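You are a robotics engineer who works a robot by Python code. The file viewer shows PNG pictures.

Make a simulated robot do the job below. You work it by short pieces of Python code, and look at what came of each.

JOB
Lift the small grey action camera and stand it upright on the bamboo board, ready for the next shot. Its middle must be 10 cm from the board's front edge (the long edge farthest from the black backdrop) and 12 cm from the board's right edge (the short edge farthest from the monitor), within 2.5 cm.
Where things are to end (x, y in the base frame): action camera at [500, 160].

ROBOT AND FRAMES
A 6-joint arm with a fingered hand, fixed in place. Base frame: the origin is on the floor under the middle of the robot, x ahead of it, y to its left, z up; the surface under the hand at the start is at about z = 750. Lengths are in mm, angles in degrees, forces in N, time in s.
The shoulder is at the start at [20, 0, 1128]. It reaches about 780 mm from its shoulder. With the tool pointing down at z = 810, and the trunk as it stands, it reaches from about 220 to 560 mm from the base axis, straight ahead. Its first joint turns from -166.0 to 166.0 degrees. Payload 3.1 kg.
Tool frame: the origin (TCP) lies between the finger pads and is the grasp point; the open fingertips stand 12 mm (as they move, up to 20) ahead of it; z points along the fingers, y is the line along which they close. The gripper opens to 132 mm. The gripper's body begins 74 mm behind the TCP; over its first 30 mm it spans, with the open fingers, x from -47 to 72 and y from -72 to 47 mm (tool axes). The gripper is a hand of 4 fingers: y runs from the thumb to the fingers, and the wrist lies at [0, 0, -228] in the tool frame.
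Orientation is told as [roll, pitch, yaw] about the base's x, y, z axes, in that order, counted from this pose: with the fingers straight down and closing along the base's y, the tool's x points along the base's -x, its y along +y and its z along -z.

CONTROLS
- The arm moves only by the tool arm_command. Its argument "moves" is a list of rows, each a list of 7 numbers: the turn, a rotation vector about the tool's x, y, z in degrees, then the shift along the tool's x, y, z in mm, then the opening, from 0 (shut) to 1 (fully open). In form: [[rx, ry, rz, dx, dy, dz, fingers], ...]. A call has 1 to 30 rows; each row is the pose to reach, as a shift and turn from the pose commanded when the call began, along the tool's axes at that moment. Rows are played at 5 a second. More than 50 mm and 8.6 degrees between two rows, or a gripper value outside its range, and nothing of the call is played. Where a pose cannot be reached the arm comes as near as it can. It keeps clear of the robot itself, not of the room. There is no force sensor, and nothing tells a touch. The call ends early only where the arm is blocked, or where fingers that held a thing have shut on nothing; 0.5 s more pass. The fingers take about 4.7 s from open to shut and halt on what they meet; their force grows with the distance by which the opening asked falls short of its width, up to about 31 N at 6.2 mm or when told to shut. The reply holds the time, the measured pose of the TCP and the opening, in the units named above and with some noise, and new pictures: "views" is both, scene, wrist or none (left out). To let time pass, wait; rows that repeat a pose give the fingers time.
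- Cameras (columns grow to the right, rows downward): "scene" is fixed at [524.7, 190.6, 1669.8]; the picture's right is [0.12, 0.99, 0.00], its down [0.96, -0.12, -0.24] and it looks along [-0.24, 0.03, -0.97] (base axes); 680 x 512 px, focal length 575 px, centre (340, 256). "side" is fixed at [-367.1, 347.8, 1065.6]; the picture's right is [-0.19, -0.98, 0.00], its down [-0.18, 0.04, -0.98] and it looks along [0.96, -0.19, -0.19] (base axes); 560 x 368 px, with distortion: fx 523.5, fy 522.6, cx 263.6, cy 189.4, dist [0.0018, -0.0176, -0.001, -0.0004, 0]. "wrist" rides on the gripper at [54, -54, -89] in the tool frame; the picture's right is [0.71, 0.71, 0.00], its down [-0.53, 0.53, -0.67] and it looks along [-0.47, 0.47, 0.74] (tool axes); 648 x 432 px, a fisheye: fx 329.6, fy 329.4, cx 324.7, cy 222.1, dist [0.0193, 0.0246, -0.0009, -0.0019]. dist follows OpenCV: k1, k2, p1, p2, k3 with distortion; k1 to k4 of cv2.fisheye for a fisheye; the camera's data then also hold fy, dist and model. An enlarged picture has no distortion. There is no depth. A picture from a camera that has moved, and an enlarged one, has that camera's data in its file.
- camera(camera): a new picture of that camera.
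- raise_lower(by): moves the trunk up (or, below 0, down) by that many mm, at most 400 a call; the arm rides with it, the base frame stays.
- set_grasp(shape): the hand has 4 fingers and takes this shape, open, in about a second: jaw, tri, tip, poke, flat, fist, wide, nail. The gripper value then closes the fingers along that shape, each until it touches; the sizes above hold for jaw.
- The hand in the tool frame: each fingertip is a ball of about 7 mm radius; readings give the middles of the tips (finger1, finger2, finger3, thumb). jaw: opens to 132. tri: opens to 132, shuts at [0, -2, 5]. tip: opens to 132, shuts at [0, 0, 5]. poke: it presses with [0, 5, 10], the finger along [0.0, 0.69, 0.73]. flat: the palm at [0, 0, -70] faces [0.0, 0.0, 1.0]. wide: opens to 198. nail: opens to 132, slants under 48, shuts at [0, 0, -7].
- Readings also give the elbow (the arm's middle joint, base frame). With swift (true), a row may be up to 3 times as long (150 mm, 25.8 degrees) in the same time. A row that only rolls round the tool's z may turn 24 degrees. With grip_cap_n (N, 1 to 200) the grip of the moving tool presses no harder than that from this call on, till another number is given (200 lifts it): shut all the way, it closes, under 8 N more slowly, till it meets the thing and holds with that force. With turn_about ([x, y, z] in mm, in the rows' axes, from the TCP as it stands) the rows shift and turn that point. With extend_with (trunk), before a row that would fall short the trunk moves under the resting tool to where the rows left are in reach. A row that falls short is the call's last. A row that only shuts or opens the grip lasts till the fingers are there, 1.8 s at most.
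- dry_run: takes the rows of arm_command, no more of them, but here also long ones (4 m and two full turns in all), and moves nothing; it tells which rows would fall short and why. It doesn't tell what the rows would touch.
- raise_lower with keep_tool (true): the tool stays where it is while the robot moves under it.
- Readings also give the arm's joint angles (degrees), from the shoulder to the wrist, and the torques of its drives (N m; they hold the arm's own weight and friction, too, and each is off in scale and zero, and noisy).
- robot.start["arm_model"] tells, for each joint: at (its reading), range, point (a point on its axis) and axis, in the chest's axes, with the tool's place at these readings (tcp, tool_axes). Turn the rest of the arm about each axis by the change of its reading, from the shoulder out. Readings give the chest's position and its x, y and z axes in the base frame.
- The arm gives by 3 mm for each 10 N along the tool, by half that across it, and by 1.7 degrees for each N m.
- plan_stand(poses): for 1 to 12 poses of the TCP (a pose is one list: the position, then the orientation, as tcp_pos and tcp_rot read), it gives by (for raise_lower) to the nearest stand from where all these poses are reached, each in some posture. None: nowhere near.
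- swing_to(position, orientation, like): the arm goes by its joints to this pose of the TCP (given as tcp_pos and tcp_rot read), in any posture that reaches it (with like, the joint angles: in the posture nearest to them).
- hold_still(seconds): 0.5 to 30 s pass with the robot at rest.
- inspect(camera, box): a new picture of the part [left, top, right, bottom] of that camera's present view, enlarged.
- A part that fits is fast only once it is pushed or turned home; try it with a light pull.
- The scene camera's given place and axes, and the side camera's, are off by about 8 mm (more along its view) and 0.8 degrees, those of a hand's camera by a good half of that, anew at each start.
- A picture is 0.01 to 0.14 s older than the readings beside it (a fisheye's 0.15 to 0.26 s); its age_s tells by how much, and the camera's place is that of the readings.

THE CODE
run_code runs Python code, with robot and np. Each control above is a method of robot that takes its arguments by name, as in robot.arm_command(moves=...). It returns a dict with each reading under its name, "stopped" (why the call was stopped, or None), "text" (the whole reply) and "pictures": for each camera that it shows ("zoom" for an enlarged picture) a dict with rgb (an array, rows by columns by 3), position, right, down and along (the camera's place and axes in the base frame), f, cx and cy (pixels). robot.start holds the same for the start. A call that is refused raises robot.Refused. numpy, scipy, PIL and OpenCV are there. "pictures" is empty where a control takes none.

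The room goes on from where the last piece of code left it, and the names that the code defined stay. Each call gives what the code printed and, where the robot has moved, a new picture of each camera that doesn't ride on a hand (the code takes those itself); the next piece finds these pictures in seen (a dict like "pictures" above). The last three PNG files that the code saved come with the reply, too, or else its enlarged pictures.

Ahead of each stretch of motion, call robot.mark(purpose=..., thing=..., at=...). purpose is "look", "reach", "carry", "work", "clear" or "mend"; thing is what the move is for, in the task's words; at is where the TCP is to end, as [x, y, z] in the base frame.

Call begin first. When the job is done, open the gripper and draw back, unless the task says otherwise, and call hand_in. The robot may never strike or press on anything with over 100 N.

Request:
begin()

```text
The code runs in /workdir/runs/start0.
t: 0.0
tcp_pos: [198.7, 268.7, 1048.1]
tcp_rot: [-0.1, 0.0, 0.0]
grip_width: 131.7
shape: jaw
fingertips: [[72.5, -0.7, 5.3], [-0.6, 72.2, 5.3], [-72.1, -0.3, 5.0], [0.0, -73.2, 4.9]]
joint angles: [-56.3, 8.8, 0.0, 113.7, 0.0, 57.5, -33.7]
joint torques: [-0.1, -6.52, -0.45, -3.58, 0.02, -0.02, 0.0]
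elbow: [64.9, 59.8, 1392.2]
trunk travel left (down, up): [-252.0, 133.0]
chest position: [0.4, 1.2, 1128.3]
chest axes: [[1.0, 0.0, -0.0005], [0.0, 1.0, -0.0014], [0.0005, 0.0014, 1.0]]
at 0 s; pictures: scene, side
```

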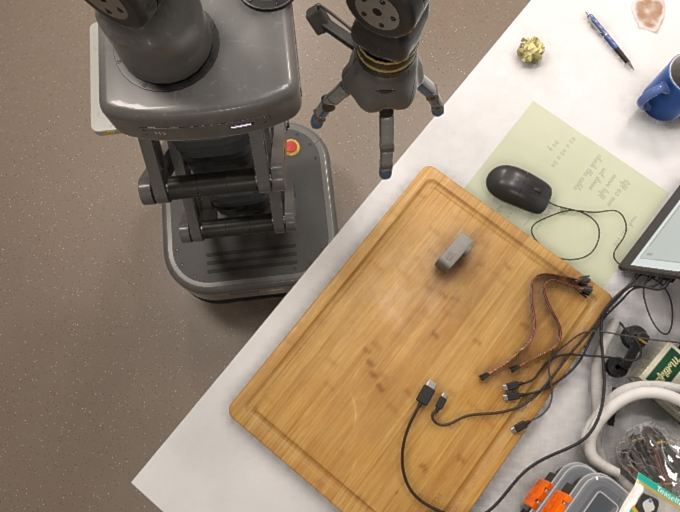

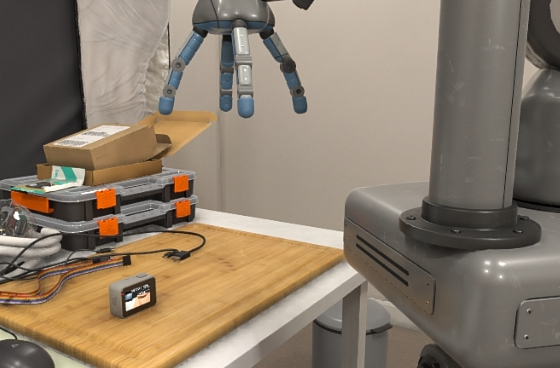

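```python
from PIL import Image
print(robot.start.keys())
print(robot.start['arm_model'])
for k,v in robot.start['pictures'].items():
    print(k,{a:b for a,b in v.items() if a!='rgb'})
z1=robot.inspect(camera='scene',box=[410,210,500,290])
z2=robot.inspect(camera='side',box=[90,255,180,330])
w=robot.camera(camera='wrist')
for n,z in (('z1',z1),('z2',z2),('w',w)):
    for k,v in z['pictures'].items():
        print(k,v['rgb'].shape,{a:b for a,b in v.items() if a!='rgb'})
        Image.fromarray(v['rgb']).save(n+'.png')
```

```text
dict_keys(['stopped', 'text', 't', 'tcp_pos', 'tcp_rot', 'grip_width', 'shape', 'fingertips', 'joint angles', 'joint torques', 'elbow', 'trunk travel left (down, up)', 'chest position', 'chest axes', 'pictures', 'arm_model'])
{'at': [-56.29, 8.75, 0.0, 113.68, 0.01, 57.54, -33.72], 'range': [[-164.0, 164.0], [-84.0, 118.0], [0.0, 0.0], [2.0, 147.0], [-164.0, 164.0], [-115.0, 115.0], [-172.0, 172.0]], 'point': [[19.5, -1.3, -150.4], [19.4, -1.5, 0.7], [26.3, 8.8, 82.2], [60.9, 60.5, 267.2], [111.5, 136.3, 249.3], [197.6, 265.4, 150.9], [197.7, 265.6, 80.9]], 'axis': [[0.0005, 0.0014, -1.0], [-0.8318, 0.555, 0.0003], [0.0, 0.0, 0.0], [-0.8318, 0.555, 0.0003], [0.4687, 0.7028, -0.5352], [-0.8318, 0.5551, 0.0005], [0.0006, 0.0017, -1.0]], 'slides': [False, False, False, False, False, False, False], 'tcp': [197.7, 265.8, -77.0], 'tool_axes': [[-1.0, 0.0, -0.0006], [0.0, 1.0, 0.0017], [0.0006, 0.0017, -1.0]]}
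scene {'position': array([ 524.7,  190.6, 1669.8]), 'right': array([0.1189, 0.9929, 0.    ]), 'down': array([ 0.9641, -0.1155, -0.2392]), 'along': array([-0.2375,  0.0284, -0.971 ]), 'f': 575.2, 'cx': 340.0, 'cy': 256.0, 'age_s': 0.028}
wrist {'position': array([ 145.5,  215.5, 1138. ]), 'right': array([-7.067e-01,  7.075e-01,  2.000e-04]), 'down': array([0.5267, 0.5259, 0.6679]), 'along': array([ 0.4724,  0.4721, -0.7443]), 'f': 329.6, 'cx': 324.7, 'cy': 222.1, 'fy': 329.4, 'dist': array([ 0.0193,  0.0246, -0.0009, -0.0019]), 'model': 'fisheye', 'age_s': 0.199}
side {'position': array([-367.1,  347.8, 1065.6]), 'right': array([-0.1948, -0.9808,  0.    ]), 'down': array([-0.1838,  0.0365, -0.9823]), 'along': array([ 0.9635, -0.1914, -0.1874]), 'f': 523.5, 'cx': 263.6, 'cy': 189.4, 'fy': 522.6, 'dist': array([ 0.0018, -0.0176, -0.001 , -0.0004,  0.    ]), 'model': 'radial', 'age_s': 0.023}
zoom (512, 680, 3) {'position': array([ 524.7,  190.6, 1669.8]), 'right': array([0.1189, 0.9929, 0.    ]), 'down': array([ 0.9641, -0.1155, -0.2392]), 'along': array([-0.2375,  0.0284, -0.971 ]), 'f': 3681.0, 'cx': -396.0, 'cy': 294.4, 'age_s': 0.028}
zoom (369, 560, 3) {'position': array([-367.1,  347.8, 1065.6]), 'right': array([-0.1948, -0.9808,  0.    ]), 'down': array([-0.1838,  0.0365, -0.9823]), 'along': array([ 0.9635, -0.1914, -0.1874]), 'f': 2567.7, 'cx': 910.9, 'cy': -322.7, 'age_s': 0.023}
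wrist (432, 648, 3) {'position': array([ 145.5,  215.5, 1138. ]), 'right': array([-7.067e-01,  7.075e-01,  2.000e-04]), 'down': array([0.5267, 0.5259, 0.6679]), 'along': array([ 0.4724,  0.4721, -0.7443]), 'f': 329.6, 'cx': 324.7, 'cy': 222.1, 'fy': 329.4, 'dist': array([ 0.0193,  0.0246, -0.0009, -0.0019]), 'model': 'fisheye', 'age_s': 0.199}
at 0 s; pictures: z1.png, z2.png, w.png
```

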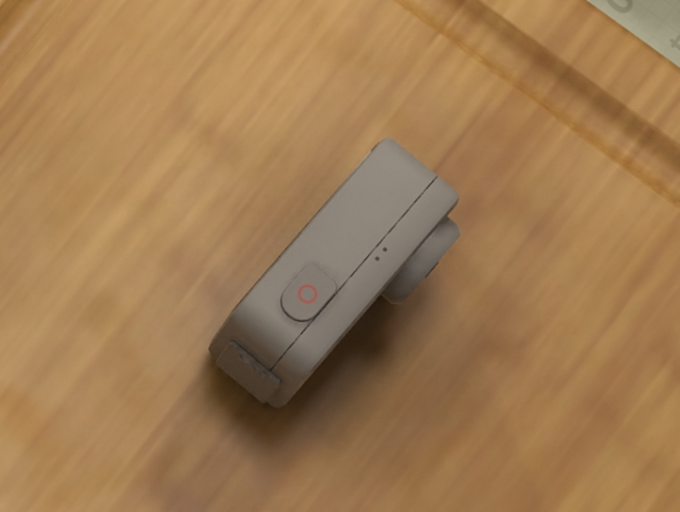

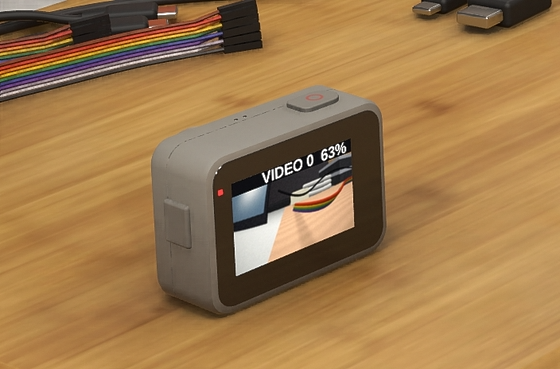

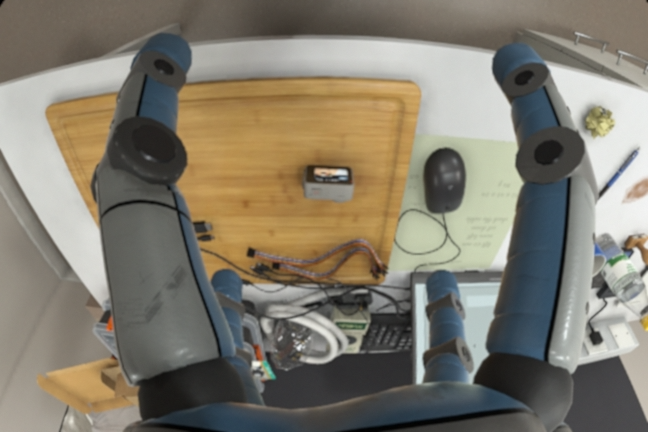

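```python
import cv2
def ray(c,u,v):
    if c.get('model')=='fisheye':
        K=np.array([[c['f'],0,c['cx']],[0,c['fy'],c['cy']],[0,0,1]])
        x,y=cv2.fisheye.undistortPoints(np.array([[[u,v]]],float),K,np.array(c['dist']))[0,0]
    elif c.get('model')=='radial':
        K=np.array([[c['f'],0,c['cx']],[0,c['fy'],c['cy']],[0,0,1]])
        x,y=cv2.undistortPoints(np.array([[[u,v]]],float),K,np.array(c['dist']))[0,0]
    else:
        x=(u-c['cx'])/c['f'];y=(v-c['cy'])/c.get('fy',c['f'])
    d=c['right']*x+c['down']*y+c['along']
    return np.array(c['position']),d/np.linalg.norm(d)
def onz(c,u,v,z):
    p,d=ray(c,u,v);return p+d*(z-p[2])/d[2]
def tri(*rs):
    A=np.zeros((3,3));b=np.zeros(3)
    for p,d in rs:
        M=np.eye(3)-np.outer(d,d);A+=M;b+=M@p
    x=np.linalg.solve(A,b)
    return x.round(1),[round(np.linalg.norm(np.cross(x-p,d)),1) for p,d in rs]
def proj(c,P):
    d=np.array(P,float)-c['position'];q=np.array([d@c['right'],d@c['down'],d@c['along']])
    if c.get('model')=='fisheye':
        K=np.array([[c['f'],0,c['cx']],[0,c['fy'],c['cy']],[0,0,1]])
        return cv2.fisheye.projectPoints(q.reshape(1,1,3),np.zeros(3),np.zeros(3),K,np.array(c['dist']))[0].ravel()
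    return np.array([c['cx']+c['f']*q[0]/q[2],c['cy']+c.get('fy',c['f'])*q[1]/q[2]])
def zoom(cam,box,name):
    z=robot.inspect(camera=cam,box=box)['pictures']['zoom'];Image.fromarray(z['rgb']).save(name+'.png');return z
Z1=z1['pictures']['zoom'];Z2=z2['pictures']['zoom'];W0=w['pictures']['wrist']
S=robot.start['pictures']['scene'];D=robot.start['pictures']['side']
Z3=zoom('wrist',[280,150,380,216],'z3')
Z4=zoom('scene',[200,130,680,512],'z4')
Z5=zoom('side',[100,190,380,368],'z5')
print(tri(ray(Z1,307,294),ray(Z2,314,97)))
```

```text
(array([335.8, 380.3, 816.1]), [np.float64(2.0), np.float64(2.0)])
at 0 s; pictures: z3.png, z4.png, z5.png
```

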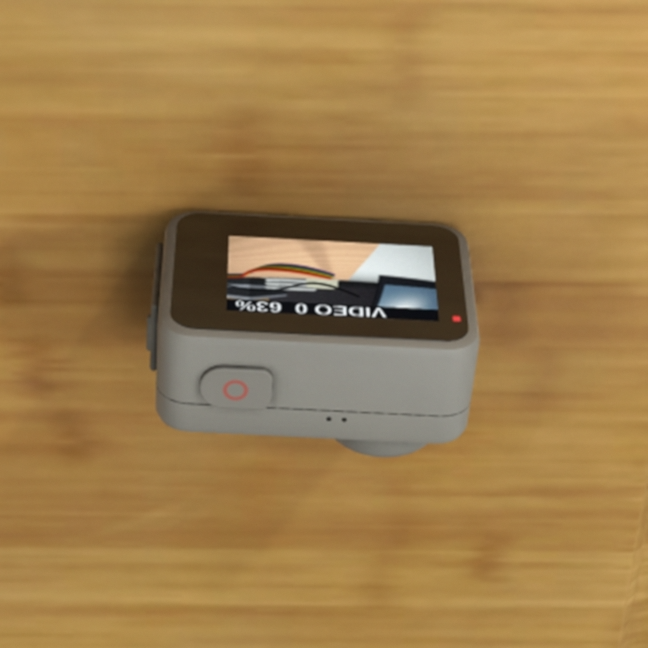

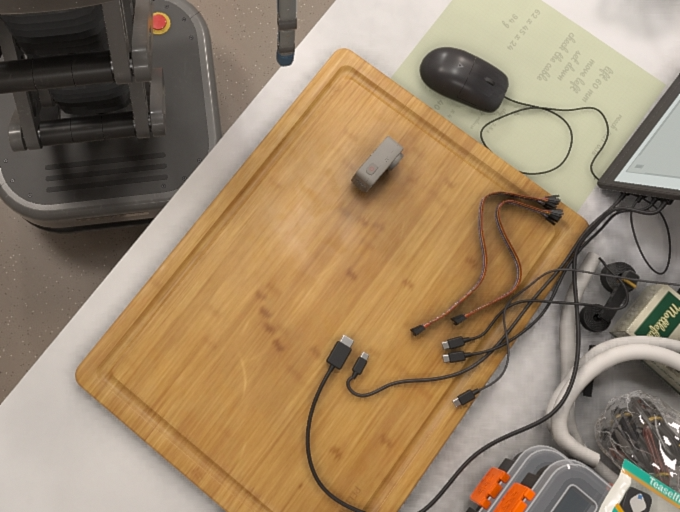

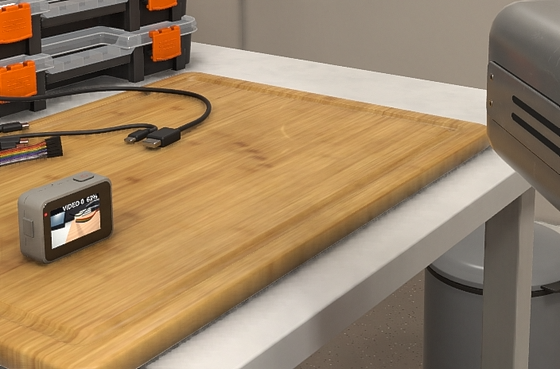

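```python
print({a:b for a,b in Z3.items() if a!='rgb'})
print('button',tri(ray(Z1,307,294),ray(Z2,314,97),ray(Z3,235,390)))
print('button sw',tri(ray(Z1,307,294),ray(Z3,235,390)),tri(ray(Z2,314,97),ray(Z3,235,390)))
print('mic',tri(ray(Z1,381,254),ray(Z2,240,117),ray(Z3,337,419)))
print('led',tri(ray(Z2,220,192),ray(Z3,456,319)))
print('scr low',tri(ray(Z2,237,276),ray(Z3,433,247)),tri(ray(Z2,354,227),ray(Z3,228,236)))
print('usb',tri(ray(Z4,346,340),ray(Z5,152,144),ray(W0,211,226)))
for z in (812,):
  for p in [(382,136),(463,196),(285,404),(213,338)]: print(onz(Z1,*p,z))
  for p in [(158,330),(480,345),(468,441),(156,428)]: print('w',onz(Z3,*p,z))
for z in (760,768):
  print(z,[onz(Z4,*p,z).round(1) for p in [(342,44),(72,377),(225,512),(596,222)]])
  print(z,[onz(W0,*p,z).round(1) for p in [(421,81),(45,106),(98,220),(385,285)]])
Z6=zoom('scene',[210,330,400,512],'z6')
Z7=zoom('wrist',[30,60,130,240],'z7')
Z8=zoom('scene',[380,140,520,290],'z8')
```

```text
{'position': array([ 145.5,  215.5, 1138. ]), 'right': array([-7.067e-01,  7.075e-01,  2.000e-04]), 'down': array([0.5267, 0.5259, 0.6679]), 'along': array([ 0.4724,  0.4721, -0.7443]), 'f': 2086.9, 'cx': 288.9, 'cy': 577.0, 'age_s': 0.199}
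button (array([331.1, 380.7, 813.7]), [np.float64(4.6), np.float64(4.2), np.float64(6.0)])
button sw (array([332. , 386.2, 799.8]), [np.float64(0.3), np.float64(0.3)]) (array([320.9, 377. , 820.5]), [np.float64(0.8), np.float64(0.8)])
mic (array([322.9, 400.4, 812.4]), [np.float64(4.8), np.float64(4.2), np.float64(6.2)])
led (array([285.1, 400.5, 809.3]), [np.float64(0.6), np.float64(0.6)])
scr low (array([286.9, 397.7, 785.1]), [np.float64(0.4), np.float64(0.4)]) (array([314.2, 367.6, 784.8]), [np.float64(0.8), np.float64(0.8)])
usb (array([517.7, 328.8, 771.7]), [np.float64(3.2), np.float64(4.2), np.float64(5.7)])
[298.03528721 407.77191929 812.        ]
[315.25288953 424.64939198 812.        ]
[360.88117004 373.58465981 812.        ]
[342.8845786  359.10770061 812.        ]
w [325.40925558 360.20631786 812.        ]
w [284.55082138 406.04325961 812.        ]
w [301.68114718 421.80144997 812.        ]
w [342.99342417 375.82307545 812.        ]
760 [array([158.2, 384.5, 760. ]), array([524.1,  15.8, 760. ]), array([686.6, 171.9, 760. ]), array([419.9, 650.5, 760. ])]
760 [array([145.8, 377.2, 760. ]), array([512.5,   6. , 760. ]), array([669.1, 164. , 760. ]), array([418.3, 650.9, 760. ])]
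768 [array([161.4, 382.8, 768. ]), array([524.1,  17.4, 768. ]), array([685.1, 172.1, 768. ]), array([420.8, 646.5, 768. ])]
768 [array([145.8, 373.7, 768. ]), array([504.7,  10.5, 768. ]), array([658. , 165.1, 768. ]), array([412.5, 641.7, 768. ])]
at 0 s; pictures: z6.png, z7.png, z8.png
```

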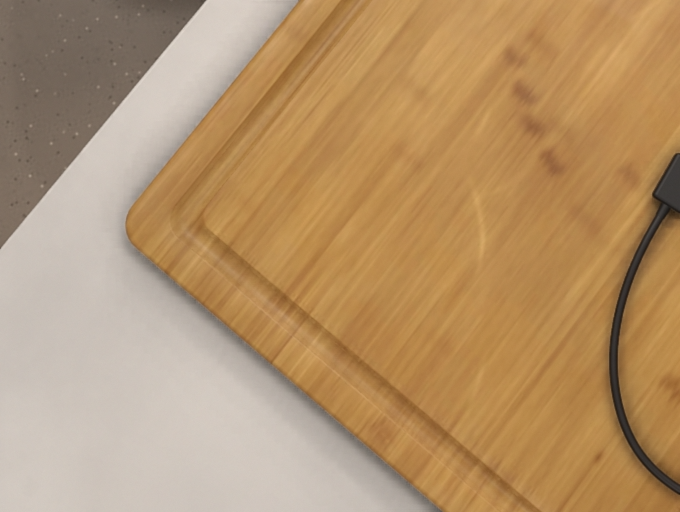

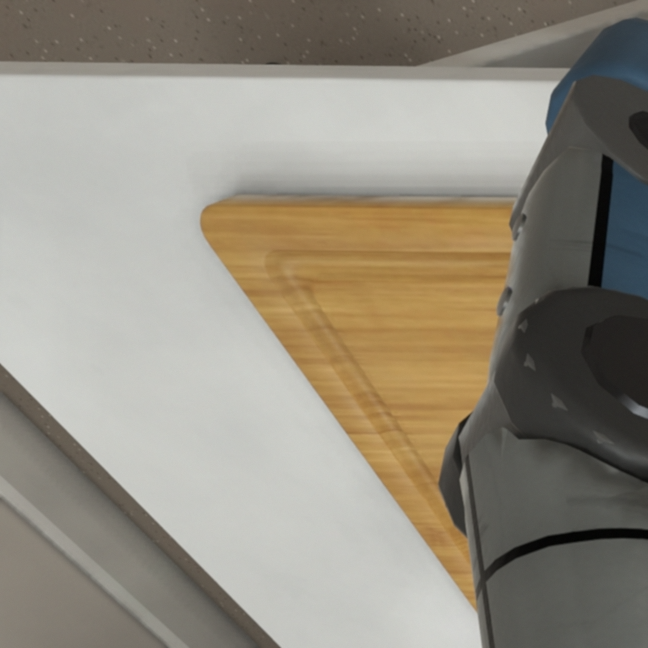

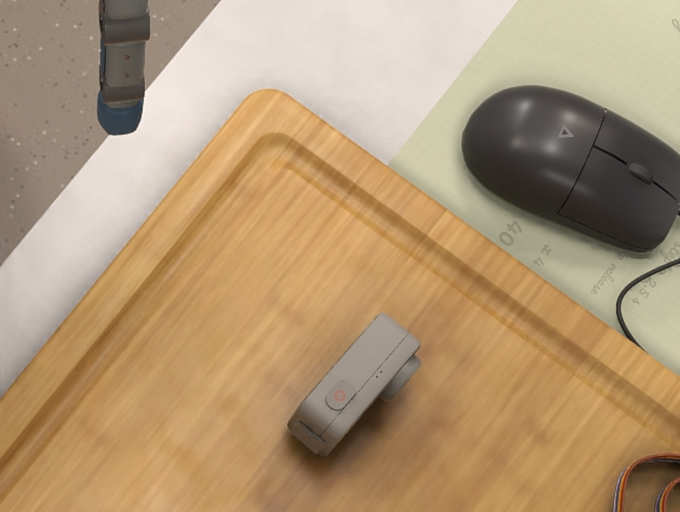

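```python
Z9=zoom('scene',[295,70,465,198],'z9')
Z10=zoom('side',[150,30,320,140],'z10')
Z11=zoom('side',[230,210,370,302],'z11')
from scipy.spatial.transform import Rotation as Rot
R0=np.diag([-1.,1,-1])
def Rtool(rot): return Rot.from_euler('xyz',rot,degrees=True).as_matrix()@R0
st=robot.start
tips=[np.array(st['tcp_pos'])+Rtool(st['tcp_rot'])@np.array(t) for t in st['fingertips']]
for t in tips: print(t.round(1),proj(Z9,t).round(1),proj(Z10,t).round(1),proj(W0,t).round(1))
```

```text
[ 126.2  268.  1042.8] [276.  -48.7] [312.  280.8] [490.4  71.6]
[ 199.3  340.9 1042.7] [548.3 140.7] [ 50.  272.9] [427.6 284.2]
[ 270.8  268.4 1043.1] [341.3 387.9] [247.9 262.2] [220.4 284.1]
[ 198.7  195.5 1043.3] [ 66.3 190.5] [490.9 267.5] [155.4  72.7]
at 0 s; pictures: z9.png, z10.png, z11.png
```

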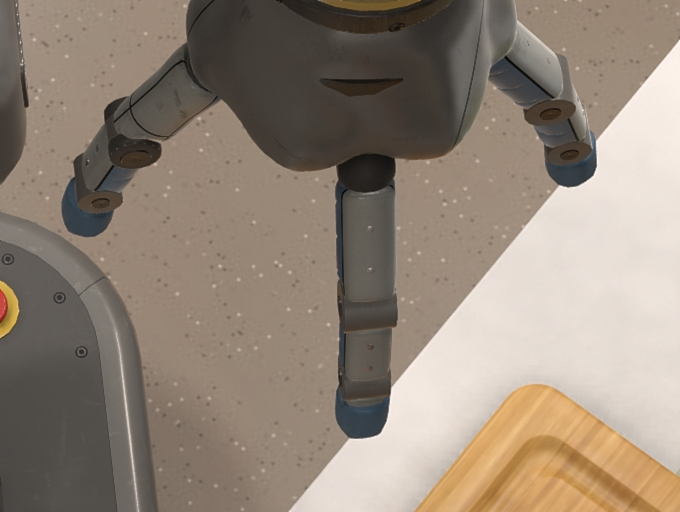

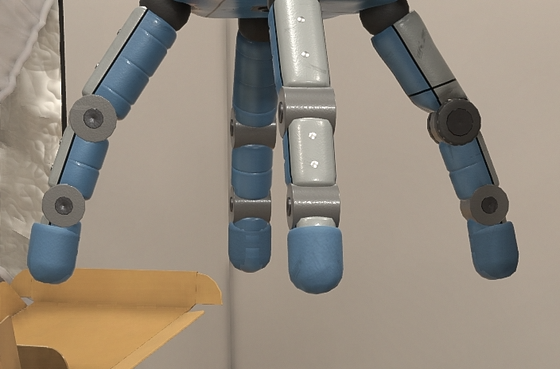

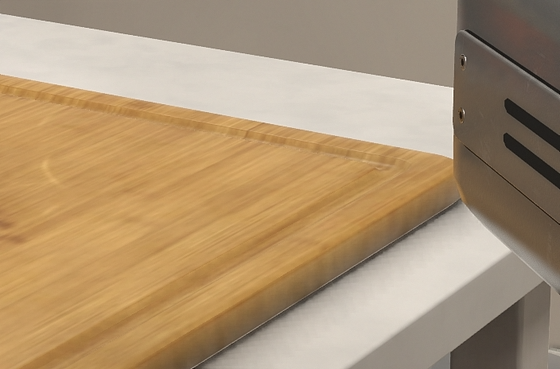

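```python
from scipy.optimize import least_squares
def corr(c,p,Rt=None):
    c=dict(c);dp=p[:3];rv=np.radians(p[3:])
    if Rt is not None: dp=Rt@dp; rv=Rt@rv
    R=Rot.from_rotvec(rv).as_matrix()
    c['position']=c['position']+dp
    for k in('right','down','along'): c[k]=R@c[k]
    return c
Rs=Rtool(st['tcp_rot'])
# obs: name -> list of (camidx, cam, Rt, u,v)
obs={'button':[(0,Z1,None,307,294),(1,Z2,None,314,97),(2,Z3,Rs,235,390)],
'mic':[(0,Z1,None,381,254),(1,Z2,None,240,117),(2,Z3,Rs,337,419)],
'led':[(1,Z2,None,220,192),(2,Z3,Rs,456,319)],
's1':[(1,Z2,None,237,276),(2,Z3,Rs,433,247)],
's2':[(1,Z2,None,354,227),(2,Z3,Rs,228,236)],
'groove':[(0,Z6,None,203,218),(1,Z11,None,390,167),(2,Z7,Rs,309,285)],
}
known=[(1,Z10,0,315,266),(1,Z10,1,52,259),(1,Z10,2,250,251),(1,Z10,3,494,256),(0,Z9,1,571,162),(0,Z9,2,362,412),(0,Z9,3,87,212)]
def BA():
    names=list(obs)
    x0=np.concatenate([np.zeros(18)]+[tri(*[ray(o[1],o[3],o[4]) for o in obs[n]])[0] for n in names])
    def res(x):
        r=[]
        for i,(a,b) in enumerate([(6,.55),(6,.55),(3,.35)]):
            r+=list(x[6*i:6*i+3]/a)+list(x[6*i+3:6*i+6]/b)
        for j,n in enumerate(names):
            P=x[18+3*j:21+3*j]
            for i,c,Rt,u,v in obs[n]:
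                p,d=ray(corr(c,x[6*i:6*i+6],Rt),u,v); r+=list(np.cross(P-p,d)/(2 if n=='groove' else .6))
        for i,c,k,u,v in known:
            p,d=ray(corr(c,x[6*i:6*i+6]),u,v); r+=list(np.cross(tips[k]-p,d)/.8)
        return np.array(r)
    s=least_squares(res,x0)
    cov=np.linalg.inv(s.jac.T@s.jac);sd=np.sqrt(np.diag(cov))
    print('cost',s.cost);print(s.x[:18].reshape(3,6).round(2))
    for j,n in enumerate(names): print(n,s.x[18+3*j:21+3*j].round(1),sd[18+3*j:21+3*j].round(1))
    return s.x
X=BA()
c1=corr(Z1,X[:6]);zt=X[23]
for p in [(382,136),(463,196),(285,404),(213,338),(436,176),(285,352)]: print(onz(c1,*p,zt-2).round(1))
c3=corr(Z3,X[12:18],Rs)
for p in [(158,330),(480,345),(468,441),(156,428)]: print('w',onz(c3,*p,zt-2).round(1))
c4=corr(Z4,X[:6])
print([onz(c4,*p,zt-47).round(1) for p in [(342,44),(72,377),(225,512),(596,222)]])
print(robot.plan_stand(poses=[[318,385,880,0,0,-47.5],[318,385,808,0,0,-47.5],[505,155,880,0,0,-47.5],[505,155,808,0,0,-47.5]])['text'])
```

```text
cost 4.577580907239841
[[-3.34 -4.41 -0.1  -0.08  0.35  0.03]
 [ 1.82  0.07 -3.35 -0.23  0.12  0.06]
 [-2.83 -0.76  1.72  0.09 -0.15 -0.07]]
button [326.6 377.4 814.5] [1.6 1.3 1.8]
mic [318.4 397.  813. ] [1.6 1.3 1.8]
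led [290.2 401.1 803.3] [1.8 1.4 1.9]
s1 [292.  398.2 779. ] [1.9 1.4 2.1]
s2 [319.8 368.  778.5] [1.9 1.4 2.1]
groove [514.6  54.8 769.7] [3.2 2.3 3.3]
[288.8 402.6 811. ]
[306.1 419.5 811. ]
[351.9 368.3 811. ]
[333.8 353.8 811. ]
[300.3 413.9 811. ]
[339.3 370.4 811. ]
w [328.6 359.  811. ]
w [287.7 404.6 811. ]
w [304.8 420.4 811. ]
w [346.2 374.6 811. ]
[array([150.9, 377.9, 766. ]), array([515.3,  11.3, 766. ]), array([676.5, 166.5, 766. ]), array([411.5, 641.8, 766. ])]
by: 0.0
at 0 s; pictures: scene, side
```

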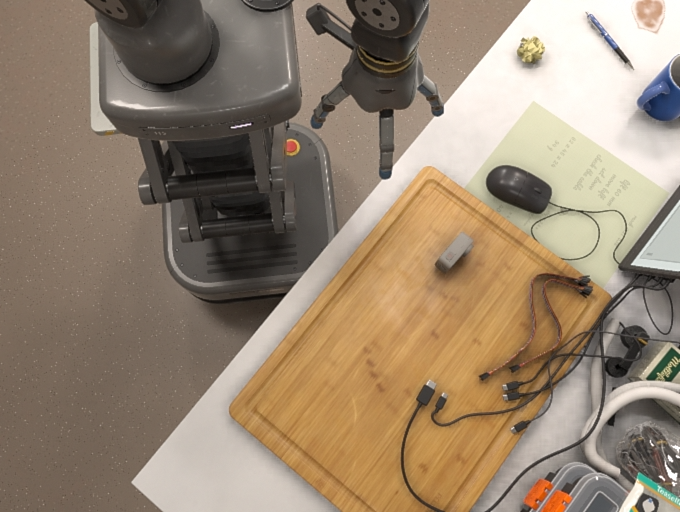

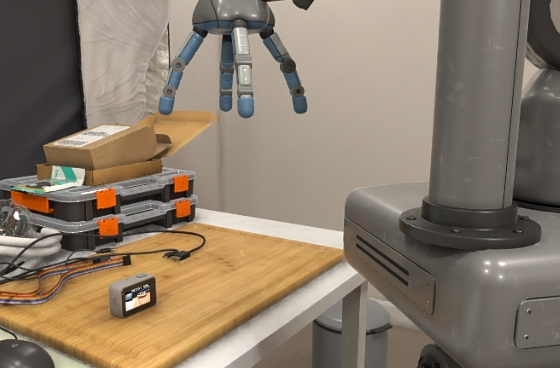

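```python
from scipy.spatial.transform import Slerp
cmd={'p':np.array(st['tcp_pos'],float),'R':Rtool(st['tcp_rot'])}
def rows(path):
    out=[]
    for p,R,g in path:
        out.append([*Rot.from_matrix(cmd['R'].T@R).as_rotvec(degrees=True),*(cmd['R'].T@(np.array(p)-cmd['p'])),g])
    return [[float(a) for a in r] for r in out]
def go(path,**k):
    r=robot.arm_command(moves=rows(path),**k)
    cmd['p']=np.array(path[-1][0],float);cmd['R']=path[-1][1]
    print(r['text']);return r
def bez(P,t):
    P=[np.array(p,float) for p in P]
    while len(P)>1: P=[(1-t)*a+t*b for a,b in zip(P,P[1:])]
    return P[0]
ss=lambda t:t*t*(3-2*t)
yaw=-47.8
H=np.array([321.7,384.4,850])
n=14
path=[]
for i in range(1,n+1):
    t=ss(i/n);u=ss(min(1,i/(n-2)))
    path.append((bez([cmd['p'],H+[0,0,90],H],t),Rtool([0,0,yaw*u]),1-(1-.45)*min(1,i/n)))
d=robot.dry_run(moves=rows(path));print(d['text'])
robot.mark(purpose='reach',thing='small grey action camera',at=[321.7,384.4,808])
r=robot.set_grasp(shape='tip');print(r['text'])
r=go(path,views='wrist')
W1=r['pictures']['wrist'];r1=r
Image.fromarray(W1['rgb']).save('w1.png')
Z12=zoom('side',[60,200,210,330],'z12')
```

```text
every row is in reach
fingertips at the last pose, as now bent (base frame): [[273.0, 437.0, 847.0], [375.0, 432.0, 847.0], [370.0, 330.0, 846.0], [267.0, 335.0, 846.0]]
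t: 0.9
tcp_pos: [199.2, 268.8, 1048.0]
tcp_rot: [-0.1, 0.1, 0.0]
grip_width: 131.7
shape: tip
fingertips: [[95.1, -0.4, -8.2], [-0.6, 72.2, 5.3], [-94.9, -0.5, -7.4], [0.0, -73.2, 4.9]]
joint angles: [-56.2, 8.9, 0.0, 113.6, 0.0, 57.6, -33.8]
joint torques: [-0.12, -6.78, -0.35, -3.64, 0.02, -0.01, 0.01]
elbow: [62.1, 61.2, 1394.4]
trunk travel left (down, up): [-252.0, 133.0]
chest position: [0.4, 1.2, 1128.3]
chest axes: [[1.0, 0.0, -0.0005], [0.0, 1.0, -0.0014], [0.0005, 0.0014, 1.0]]
t: 4.8
tcp_pos: [320.4, 383.8, 851.9]
tcp_rot: [0.0, -0.1, -47.7]
grip_width: 58.5
shape: tip
fingertips: [[94.4, 0.0, -8.8], [0.4, 35.5, 5.3], [-92.0, 0.0, -5.5], [0.4, -36.1, 4.6]]
joint angles: [-51.9, 61.2, 0.0, 69.0, -0.1, 49.8, 9.6]
joint torques: [-0.28, -12.75, -0.13, -3.49, 0.0, 0.03, -0.01]
elbow: [174.0, 202.0, 1231.0]
joints allow a turn about the tool's z of: [160.0, -180.0]
trunk travel left (down, up): [-252.0, 133.0]
chest position: [1.8, 1.5, 1127.9]
chest axes: [[1.0, 0.0, -0.0009], [0.0, 1.0, -0.0018], [0.0009, 0.0018, 1.0]]
at 5 s; pictures: scene, side, w1.png, z12.png
```

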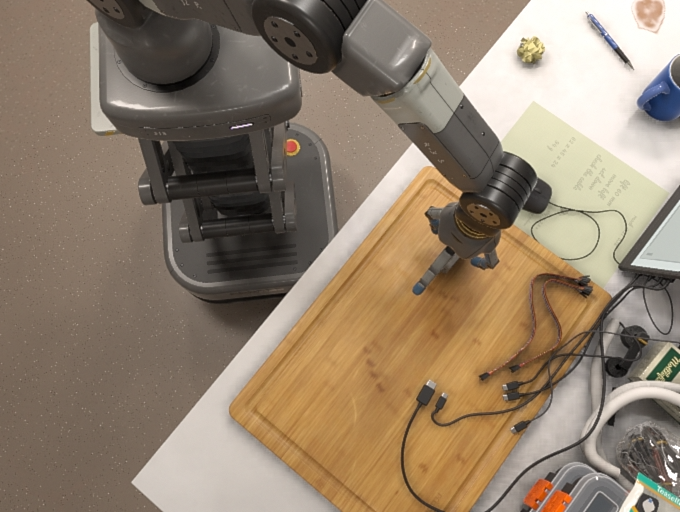

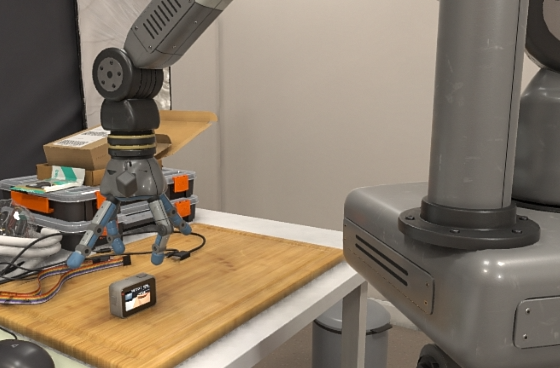

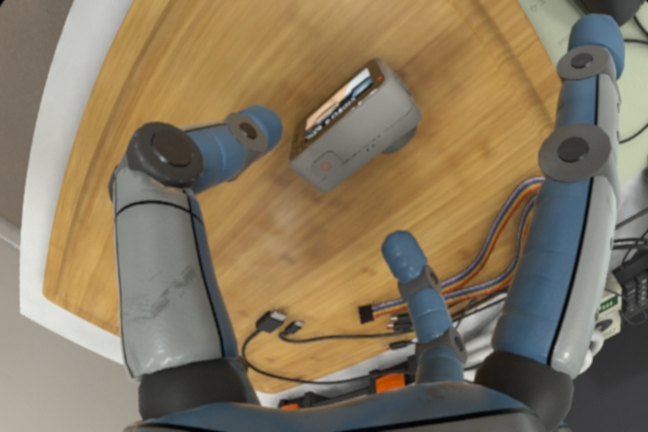

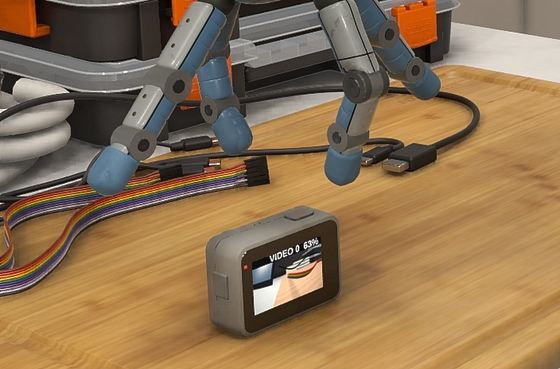

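```python
zr=robot.inspect(camera='wrist',box=[275,45,435,205]);print(zr['text'])
Z13=zr['pictures']['zoom'];Image.fromarray(Z13['rgb']).save('z13.png')
R1=Rtool(r1['tcp_rot'])
for j,n in enumerate(obs): print(n,proj(corr(Z13,X[12:18],R1),X[18+3*j:21+3*j]).round(1))
tips1=[np.array(r1['tcp_pos'])+R1@np.array(t) for t in r1['fingertips']]
for t in tips1: print(t.round(1),proj(corr(Z12,X[6:12]),t).round(1))
print(Z13['position'],W1['position'])
```

```text
3.50 times; it has an f, cx and cy of its own
button [174.9 513.6]
mic [330.3 444.7]
led [367.6 175.2]
s1 [324.7 130. ]
s2 [113.  343.3]
groove [-953.5 1053.1]
[256.9 453.6 860.5] [103.4 176.2]
[346.4 408.  846.6] [233.9 138.8]
[382.3 315.8 857.6] [422.7  88.2]
[293.4 359.8 847.3] [335.1 166.1]
[245.8 387.6 941.7] [245.8 387.6 941.7]
at 5 s; pictures: z13.png
```

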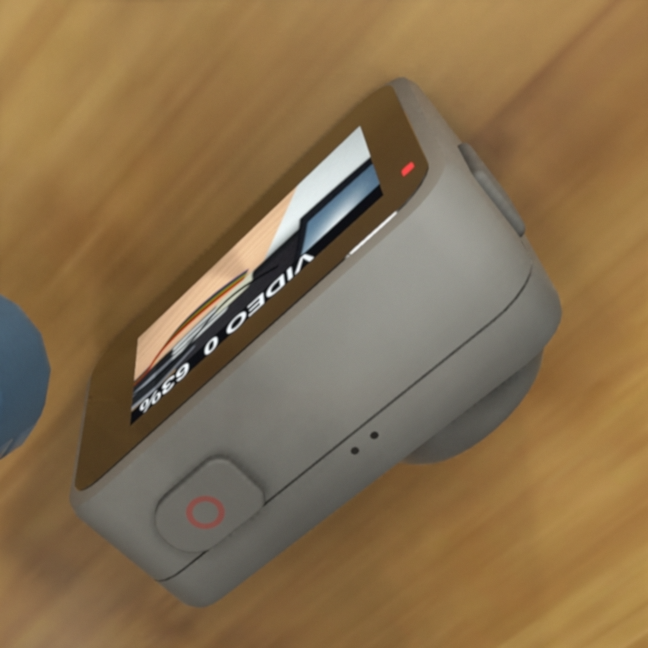

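```python
for n,uv in dict(button=(205,512),mic=(364.5,443),led=(407.5,169),s1=(360,127),s2=(138,338)).items(): obs[n].append((2,Z13,R1,*uv))
tips+=tips1
known+=[(1,Z12,4,108,175),(1,Z12,5,234,138),(1,Z12,6,425,85),(1,Z12,7,341,167)]
X=BA();zt=X[23]
c=corr(Z13,X[12:18],R1)
a=onz(c,270,500,zt);b=onz(c,490,320,zt);L=(b-a)/np.linalg.norm(b-a);T=np.array([L[1],-L[0],0]);print(L,T,np.degrees(np.arctan2(T[1],T[0]))-90)
loc=lambda P:(round((P-H)@L,1),round((P-H)@T,1),round(P[2],1))
for j,n in enumerate(obs): print(n,loc(X[18+3*j:21+3*j]))
print('front edge',[loc(onz(c,*p,zt-1)) for p in [(260,567),(400,463),(500,382)]])
print('back edge',[loc(onz(c,*p,zt-1.5)) for p in [(150,437),(300,302)]])
print('right end',[loc(onz(c,*p,zt-2)) for p in [(100,535),(165,585)]])
print('left end',[loc(onz(c,*p,zt-7)) for p in [(540,265)]])
print('lens',[loc(onz(c,*p,zt-8)) for p in [(403,462),(440,461),(490,435),(530,390),(542,352)]])
c1=corr(Z1,X[:6])
print('scene lens',[loc(onz(c1,*p,zt-15)) for p in [(384,296),(398,304),(461,232),(450,219)]])
print('scene body',[loc(onz(c1,*p,zt-2)) for p in [(382,136),(463,196),(285,404),(213,338)]])
c3=corr(Z3,X[12:18],Rs)
print('w0 body',[loc(onz(c3,*p,zt-2)) for p in [(158,330),(480,345),(468,441),(156,428)]])
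c4=corr(Z4,X[:6])
print([onz(c4,*p,zt-47).round(1) for p in [(342,44),(72,377),(225,512),(596,222)]])
```

```text
cost 13.44416917343208
[[-6.17 -6.81  3.35  0.14 -0.01  0.05]
 [ 0.65  0.14 -1.34  0.07  0.28  0.08]
 [-6.43 -1.93  2.55 -0.24  0.09 -0.32]]
button [328.3 379.1 813.5] [1.2 0.6 0.8]
mic [320.1 398.8 812. ] [1.2 0.6 0.9]
led [291.7 403.  802.2] [1.3 0.6 1. ]
s1 [293.8 400.3 777.6] [1.4 0.6 1. ]
s2 [321.4 369.7 777.2] [1.3 0.6 1. ]
groove [517.6  55.6 765.9] [2.9 1.8 2.6]
[-0.67154821  0.74096087  0.        ] [0.74096087 0.67154821 0.        ] -47.81333109986849
button (np.float64(-8.4), np.float64(1.3), np.float64(813.5))
mic (np.float64(11.7), np.float64(8.5), np.float64(812.0))
led (np.float64(34.0), np.float64(-9.7), np.float64(802.2))
s1 (np.float64(30.6), np.float64(-10.0), np.float64(777.6))
s2 (np.float64(-10.6), np.float64(-10.1), np.float64(777.2))
groove (np.float64(-375.2), np.float64(-75.6), np.float64(765.9))
front edge [(np.float64(-10.3), np.float64(13.9), np.float64(811.0)), (np.float64(12.9), np.float64(14.5), np.float64(811.0)), (np.float64(28.1), np.float64(14.2), np.float64(811.0))]
back edge [(np.float64(-7.0), np.float64(-9.8), np.float64(810.5)), (np.float64(17.5), np.float64(-9.7), np.float64(810.5))]
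right end [(np.float64(-22.4), np.float64(-4.3), np.float64(810.0)), (np.float64(-22.1), np.float64(7.5), np.float64(810.0))]
left end [(np.float64(39.0), np.float64(8.6), np.float64(805.0))]
lens [(np.float64(11.4), np.float64(18.6), np.float64(804.0)), (np.float64(15.0), np.float64(21.9), np.float64(804.0)), (np.float64(21.9), np.float64(23.3), np.float64(804.0)), (np.float64(29.2), np.float64(21.7), np.float64(804.0)), (np.float64(33.1), np.float64(18.4), np.float64(804.0))]
scene lens [(np.float64(8.8), np.float64(15.4), np.float64(797.0)), (np.float64(9.4), np.float64(19.2), np.float64(797.0)), (np.float64(34.0), np.float64(19.7), np.float64(797.0)), (np.float64(34.9), np.float64(15.6), np.float64(797.0))]
scene body [(np.float64(35.9), np.float64(-9.9), np.float64(810.0)), (np.float64(36.8), np.float64(14.3), np.float64(810.0)), (np.float64(-32.1), np.float64(13.9), np.float64(810.0)), (np.float64(-30.8), np.float64(-9.3), np.float64(810.0))]
w0 body [(np.float64(-23.5), np.float64(-9.6), np.float64(810.0)), (np.float64(37.9), np.float64(-9.3), np.float64(810.0)), (np.float64(38.2), np.float64(14.0), np.float64(810.0)), (np.float64(-23.6), np.float64(13.9), np.float64(810.0))]
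[array([152.5, 379.3, 765. ]), array([518.2,  11.6, 765. ]), array([680.3, 167.5, 765. ]), array([413.5, 645.5, 765. ])]
at 5 s; pictures: none, as the robot has not moved
```

```python
off=np.array([1.0,0.5,-1.5])
G=H+2.1*T;G[2]=804
C0=H+7.8*L+2.1*T
Rg=Rtool([0,0,yaw])
p0=cmd['p'].copy()
path=[(p0+(G+off-p0)*ss(i/5),Rg,.45-.13*i/5) for i in range(1,6)]+[(G+off,Rg,0)]
robot.mark(purpose='reach',thing='small grey action camera',at=[float(a) for a in G])
r2=go(path,views='wrist',grip_cap_n=16)
Image.fromarray(r2['pictures']['wrist']['rgb']).save('w2.png')
Z14=zoom('wrist',[260,60,460,260],'z14')
Z15=zoom('side',[80,245,190,330],'z15')
```

```text
t: 7.9
tcp_pos: [324.0, 386.4, 804.2]
tcp_rot: [0.0, -0.1, -47.7]
grip_width: 22.5
shape: tip
fingertips: [[89.7, -0.2, -3.9], [0.2, 14.7, 4.3], [-89.2, -0.4, -3.4], [0.7, -16.1, 4.2]]
joint angles: [-51.9, 69.4, 0.0, 63.7, -0.2, 46.8, 9.6]
joint torques: [-0.2, -13.61, -0.44, -3.41, 0.01, -0.01, 0.01]
elbow: [185.8, 212.8, 1192.5]
joints allow a turn about the tool's z of: [160.0, -180.0]
trunk travel left (down, up): [-252.0, 133.0]
chest position: [1.9, 1.6, 1127.8]
chest axes: [[1.0, 0.0, -0.0011], [0.0, 1.0, -0.002], [0.0011, 0.002, 1.0]]
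at 8 s; pictures: scene, side, w2.png, z14.png, z15.png
```

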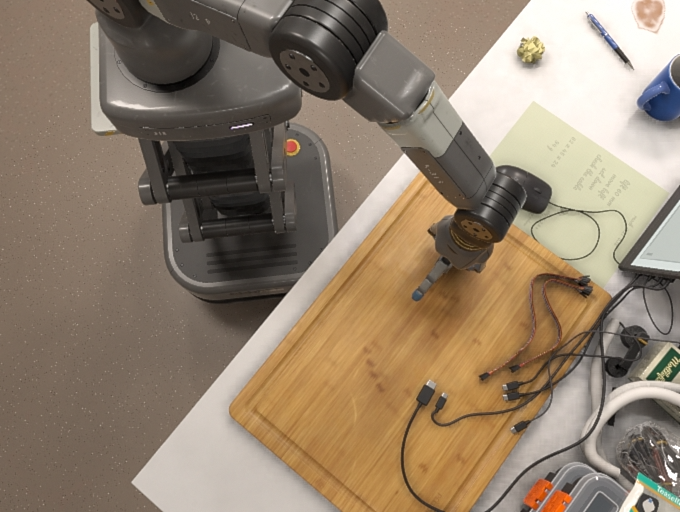

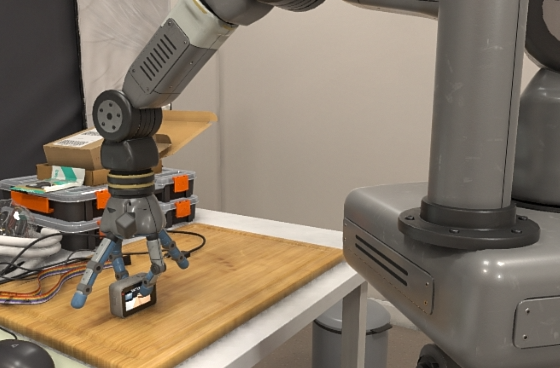

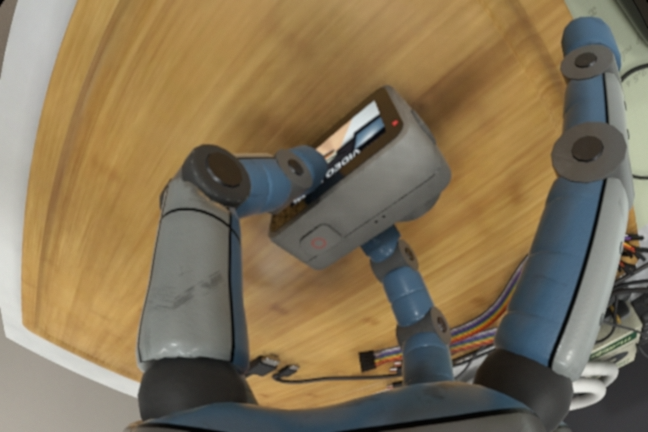

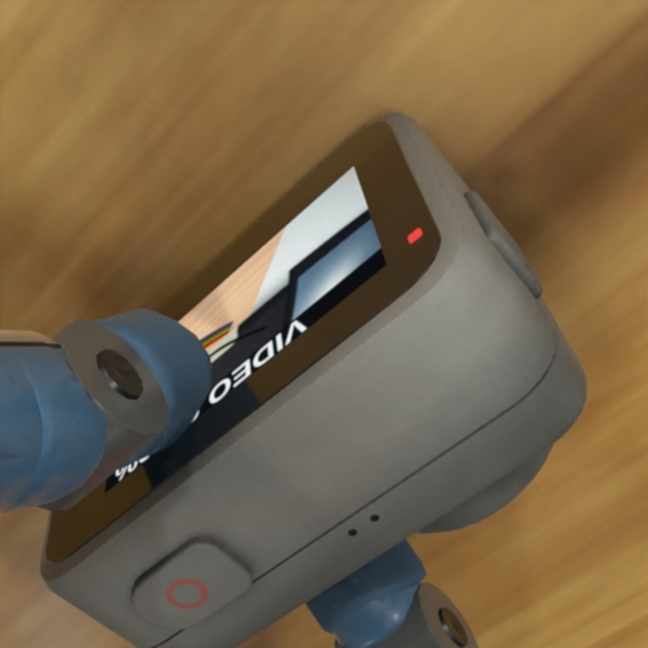

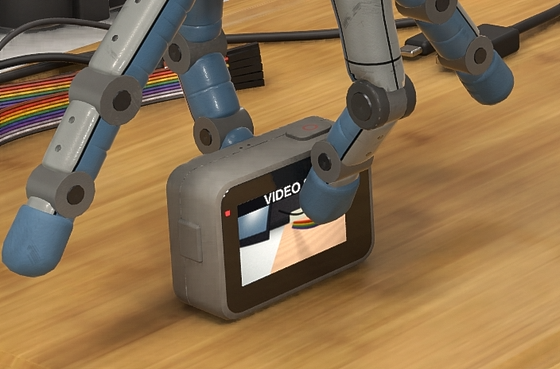

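```python
target=np.array([502.,164.,0])
E=G+np.array([target[0]-C0[0],target[1]-C0[1],0]);print(E)
robot.mark(purpose='carry',thing='small grey action camera',at=[float(a) for a in E])
path=[(G+off+[0,0,70*ss(i/5)],Rg,0) for i in range(1,6)]
r3=go(path,views='none')
Z16=zoom('wrist',[260,60,460,260],'z16')
Z17=zoom('side',[80,195,190,280],'z17')
```

```text
[507.23807601 158.22050524 804.        ]
t: 9.4
tcp_pos: [324.9, 385.5, 873.5]
tcp_rot: [-0.1, -0.1, -47.7]
grip_width: 22.5
shape: tip
fingertips: [[76.8, 0.1, 3.4], [0.2, 14.7, 4.3], [-81.6, 0.2, 3.1], [0.7, -16.1, 4.2]]
joint angles: [-51.8, 59.2, 0.0, 67.9, -0.1, 52.8, 9.6]
joint torques: [-0.39, -13.72, -0.36, -3.52, 0.02, -0.01, 0.04]
elbow: [177.3, 197.7, 1238.1]
joints allow a turn about the tool's z of: [160.0, -180.0]
trunk travel left (down, up): [-252.0, 133.0]
chest position: [1.9, 1.6, 1127.8]
chest axes: [[1.0, 0.0, -0.0011], [0.0, 1.0, -0.002], [0.0011, 0.002, 1.0]]
at 9 s; pictures: scene, side, z16.png, z17.png
```

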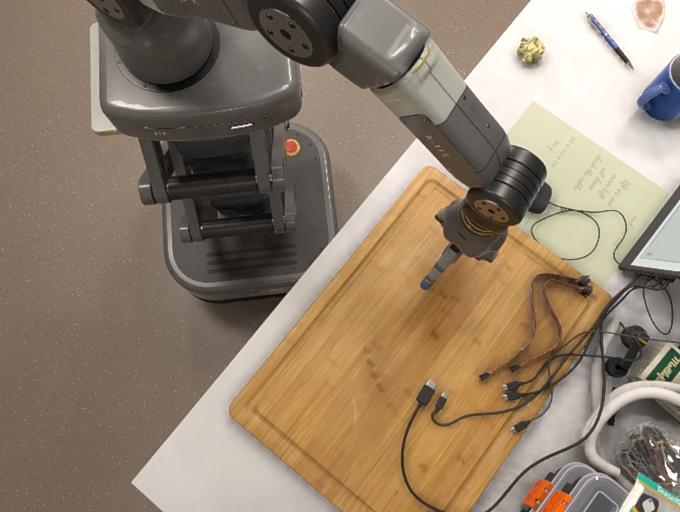

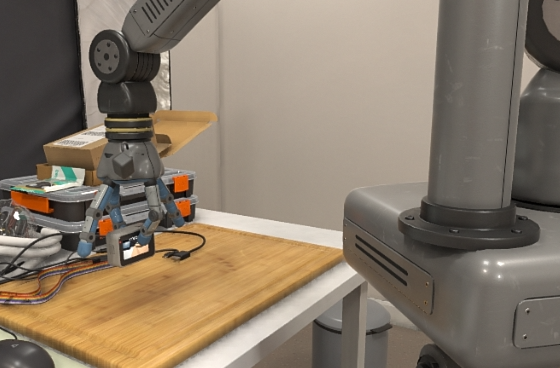

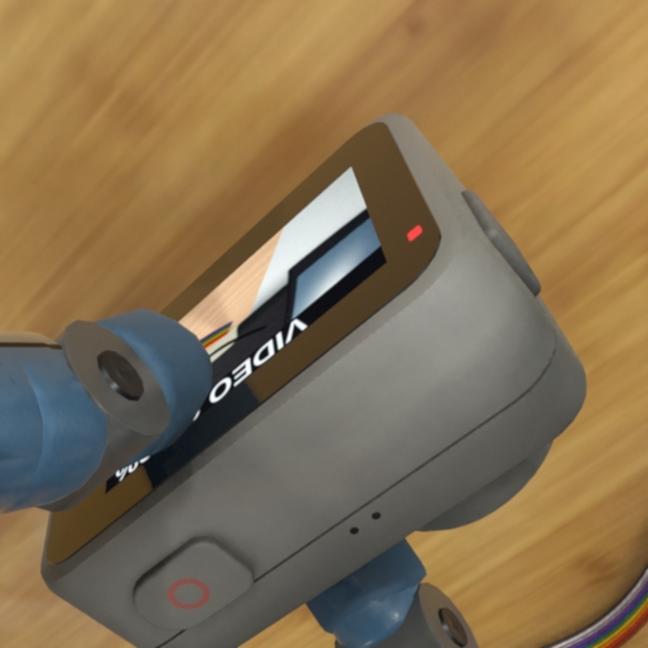

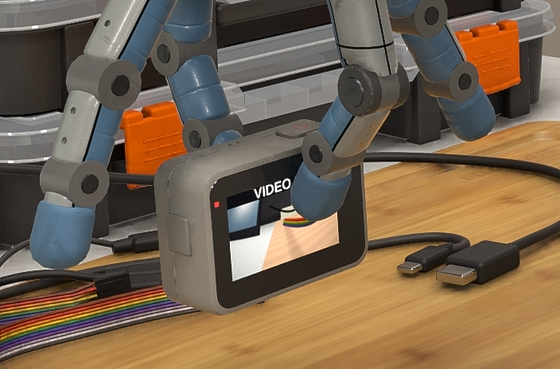

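```python
import time
for i in range(2):
    d=robot.dry_run(moves=[[0,0,0,0,0,0,0]]);print(d['text']);time.sleep(.5)
w=robot.camera(camera='wrist');print(w['text']);Image.fromarray(w['pictures']['wrist']['rgb']).save('w3.png')
```

```text
every row is in reach
fingertips at the last pose, as now bent (base frame): [[272.0, 443.0, 870.0], [335.0, 396.0, 870.0], [379.0, 325.0, 872.0], [312.0, 375.0, 870.0]]
every row is in reach
fingertips at the last pose, as now bent (base frame): [[272.0, 443.0, 870.0], [335.0, 396.0, 870.0], [379.0, 325.0, 872.0], [312.0, 375.0, 870.0]]
taken
at 9 s; pictures: scene, side, w3.png
```

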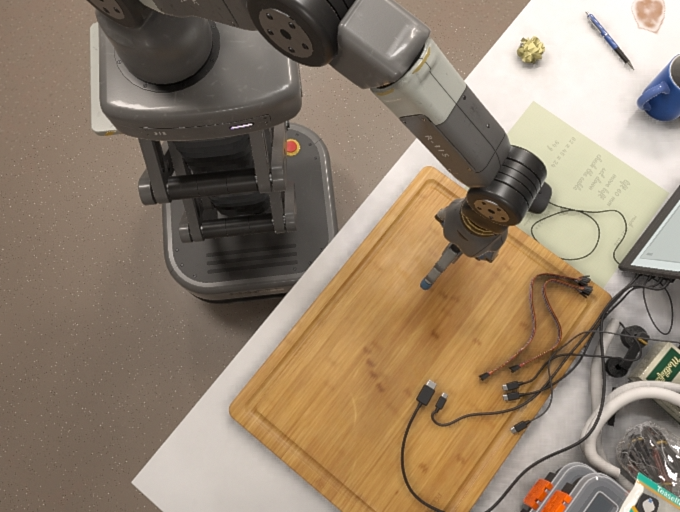

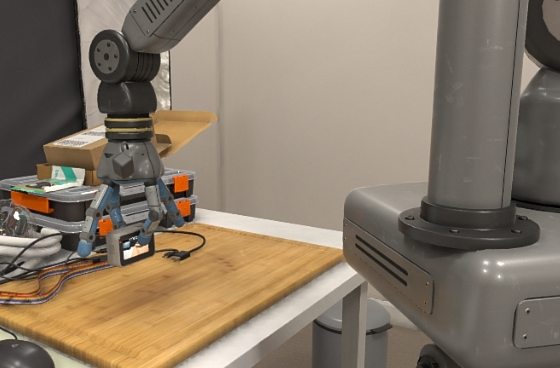

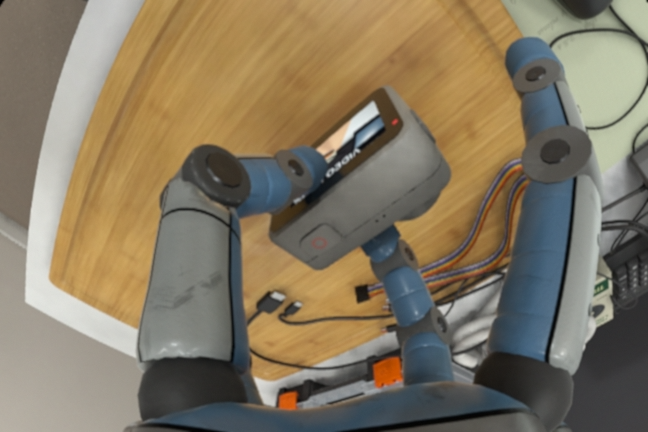

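```python
p0=cmd['p'].copy();n=12
Ea=E+off+[0,0,12]
path=[(bez([p0,p0+(E+off+[0,0,70]-p0)*.5,E+off+[0,0,80],Ea],ss(i/n)),Rg,0) for i in range(1,n+1)]
print(np.linalg.norm(np.diff([p0]+[p[0] for p in path],axis=0),axis=1).round())
print(robot.dry_run(moves=rows(path+[(E+off,Rg,0)]))['text'])
r4=go(path,views='wrist')
W4=r4['pictures']['wrist'];Image.fromarray(W4['rgb']).save('w4.png')
Z18=zoom('wrist',[260,60,460,260],'z18')
Z19=zoom('side',[215,205,325,290],'z19')
```

```text
[ 9. 24. 36. 43. 46. 44. 38. 29. 21. 15. 10.  4.]
every row is in reach
fingertips at the last pose, as now bent (base frame): [[456.0, 215.0, 800.0], [519.0, 168.0, 800.0], [563.0, 97.0, 802.0], [496.0, 147.0, 800.0]]
t: 12.1
tcp_pos: [508.3, 157.6, 815.3]
tcp_rot: [0.0, -0.1, -47.7]
grip_width: 22.5
shape: tip
fingertips: [[76.8, 0.1, 3.4], [0.2, 14.7, 4.3], [-81.6, 0.2, 3.1], [0.7, -16.1, 4.2]]
joint angles: [-17.9, 73.0, 0.0, 52.9, -0.1, 54.0, -24.4]
joint torques: [-0.32, -14.4, -0.33, -3.37, -0.01, -0.1, 0.04]
elbow: [279.9, 84.8, 1177.5]
joints allow a turn about the tool's z of: [190.0, -140.0]
trunk travel left (down, up): [-252.0, 133.0]
chest position: [1.2, 1.9, 1126.5]
chest axes: [[1.0, 0.0, -0.0017], [0.0, 1.0, -0.0013], [0.0017, 0.0013, 1.0]]
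at 12 s; pictures: scene, side, w4.png, z18.png, z19.png
```

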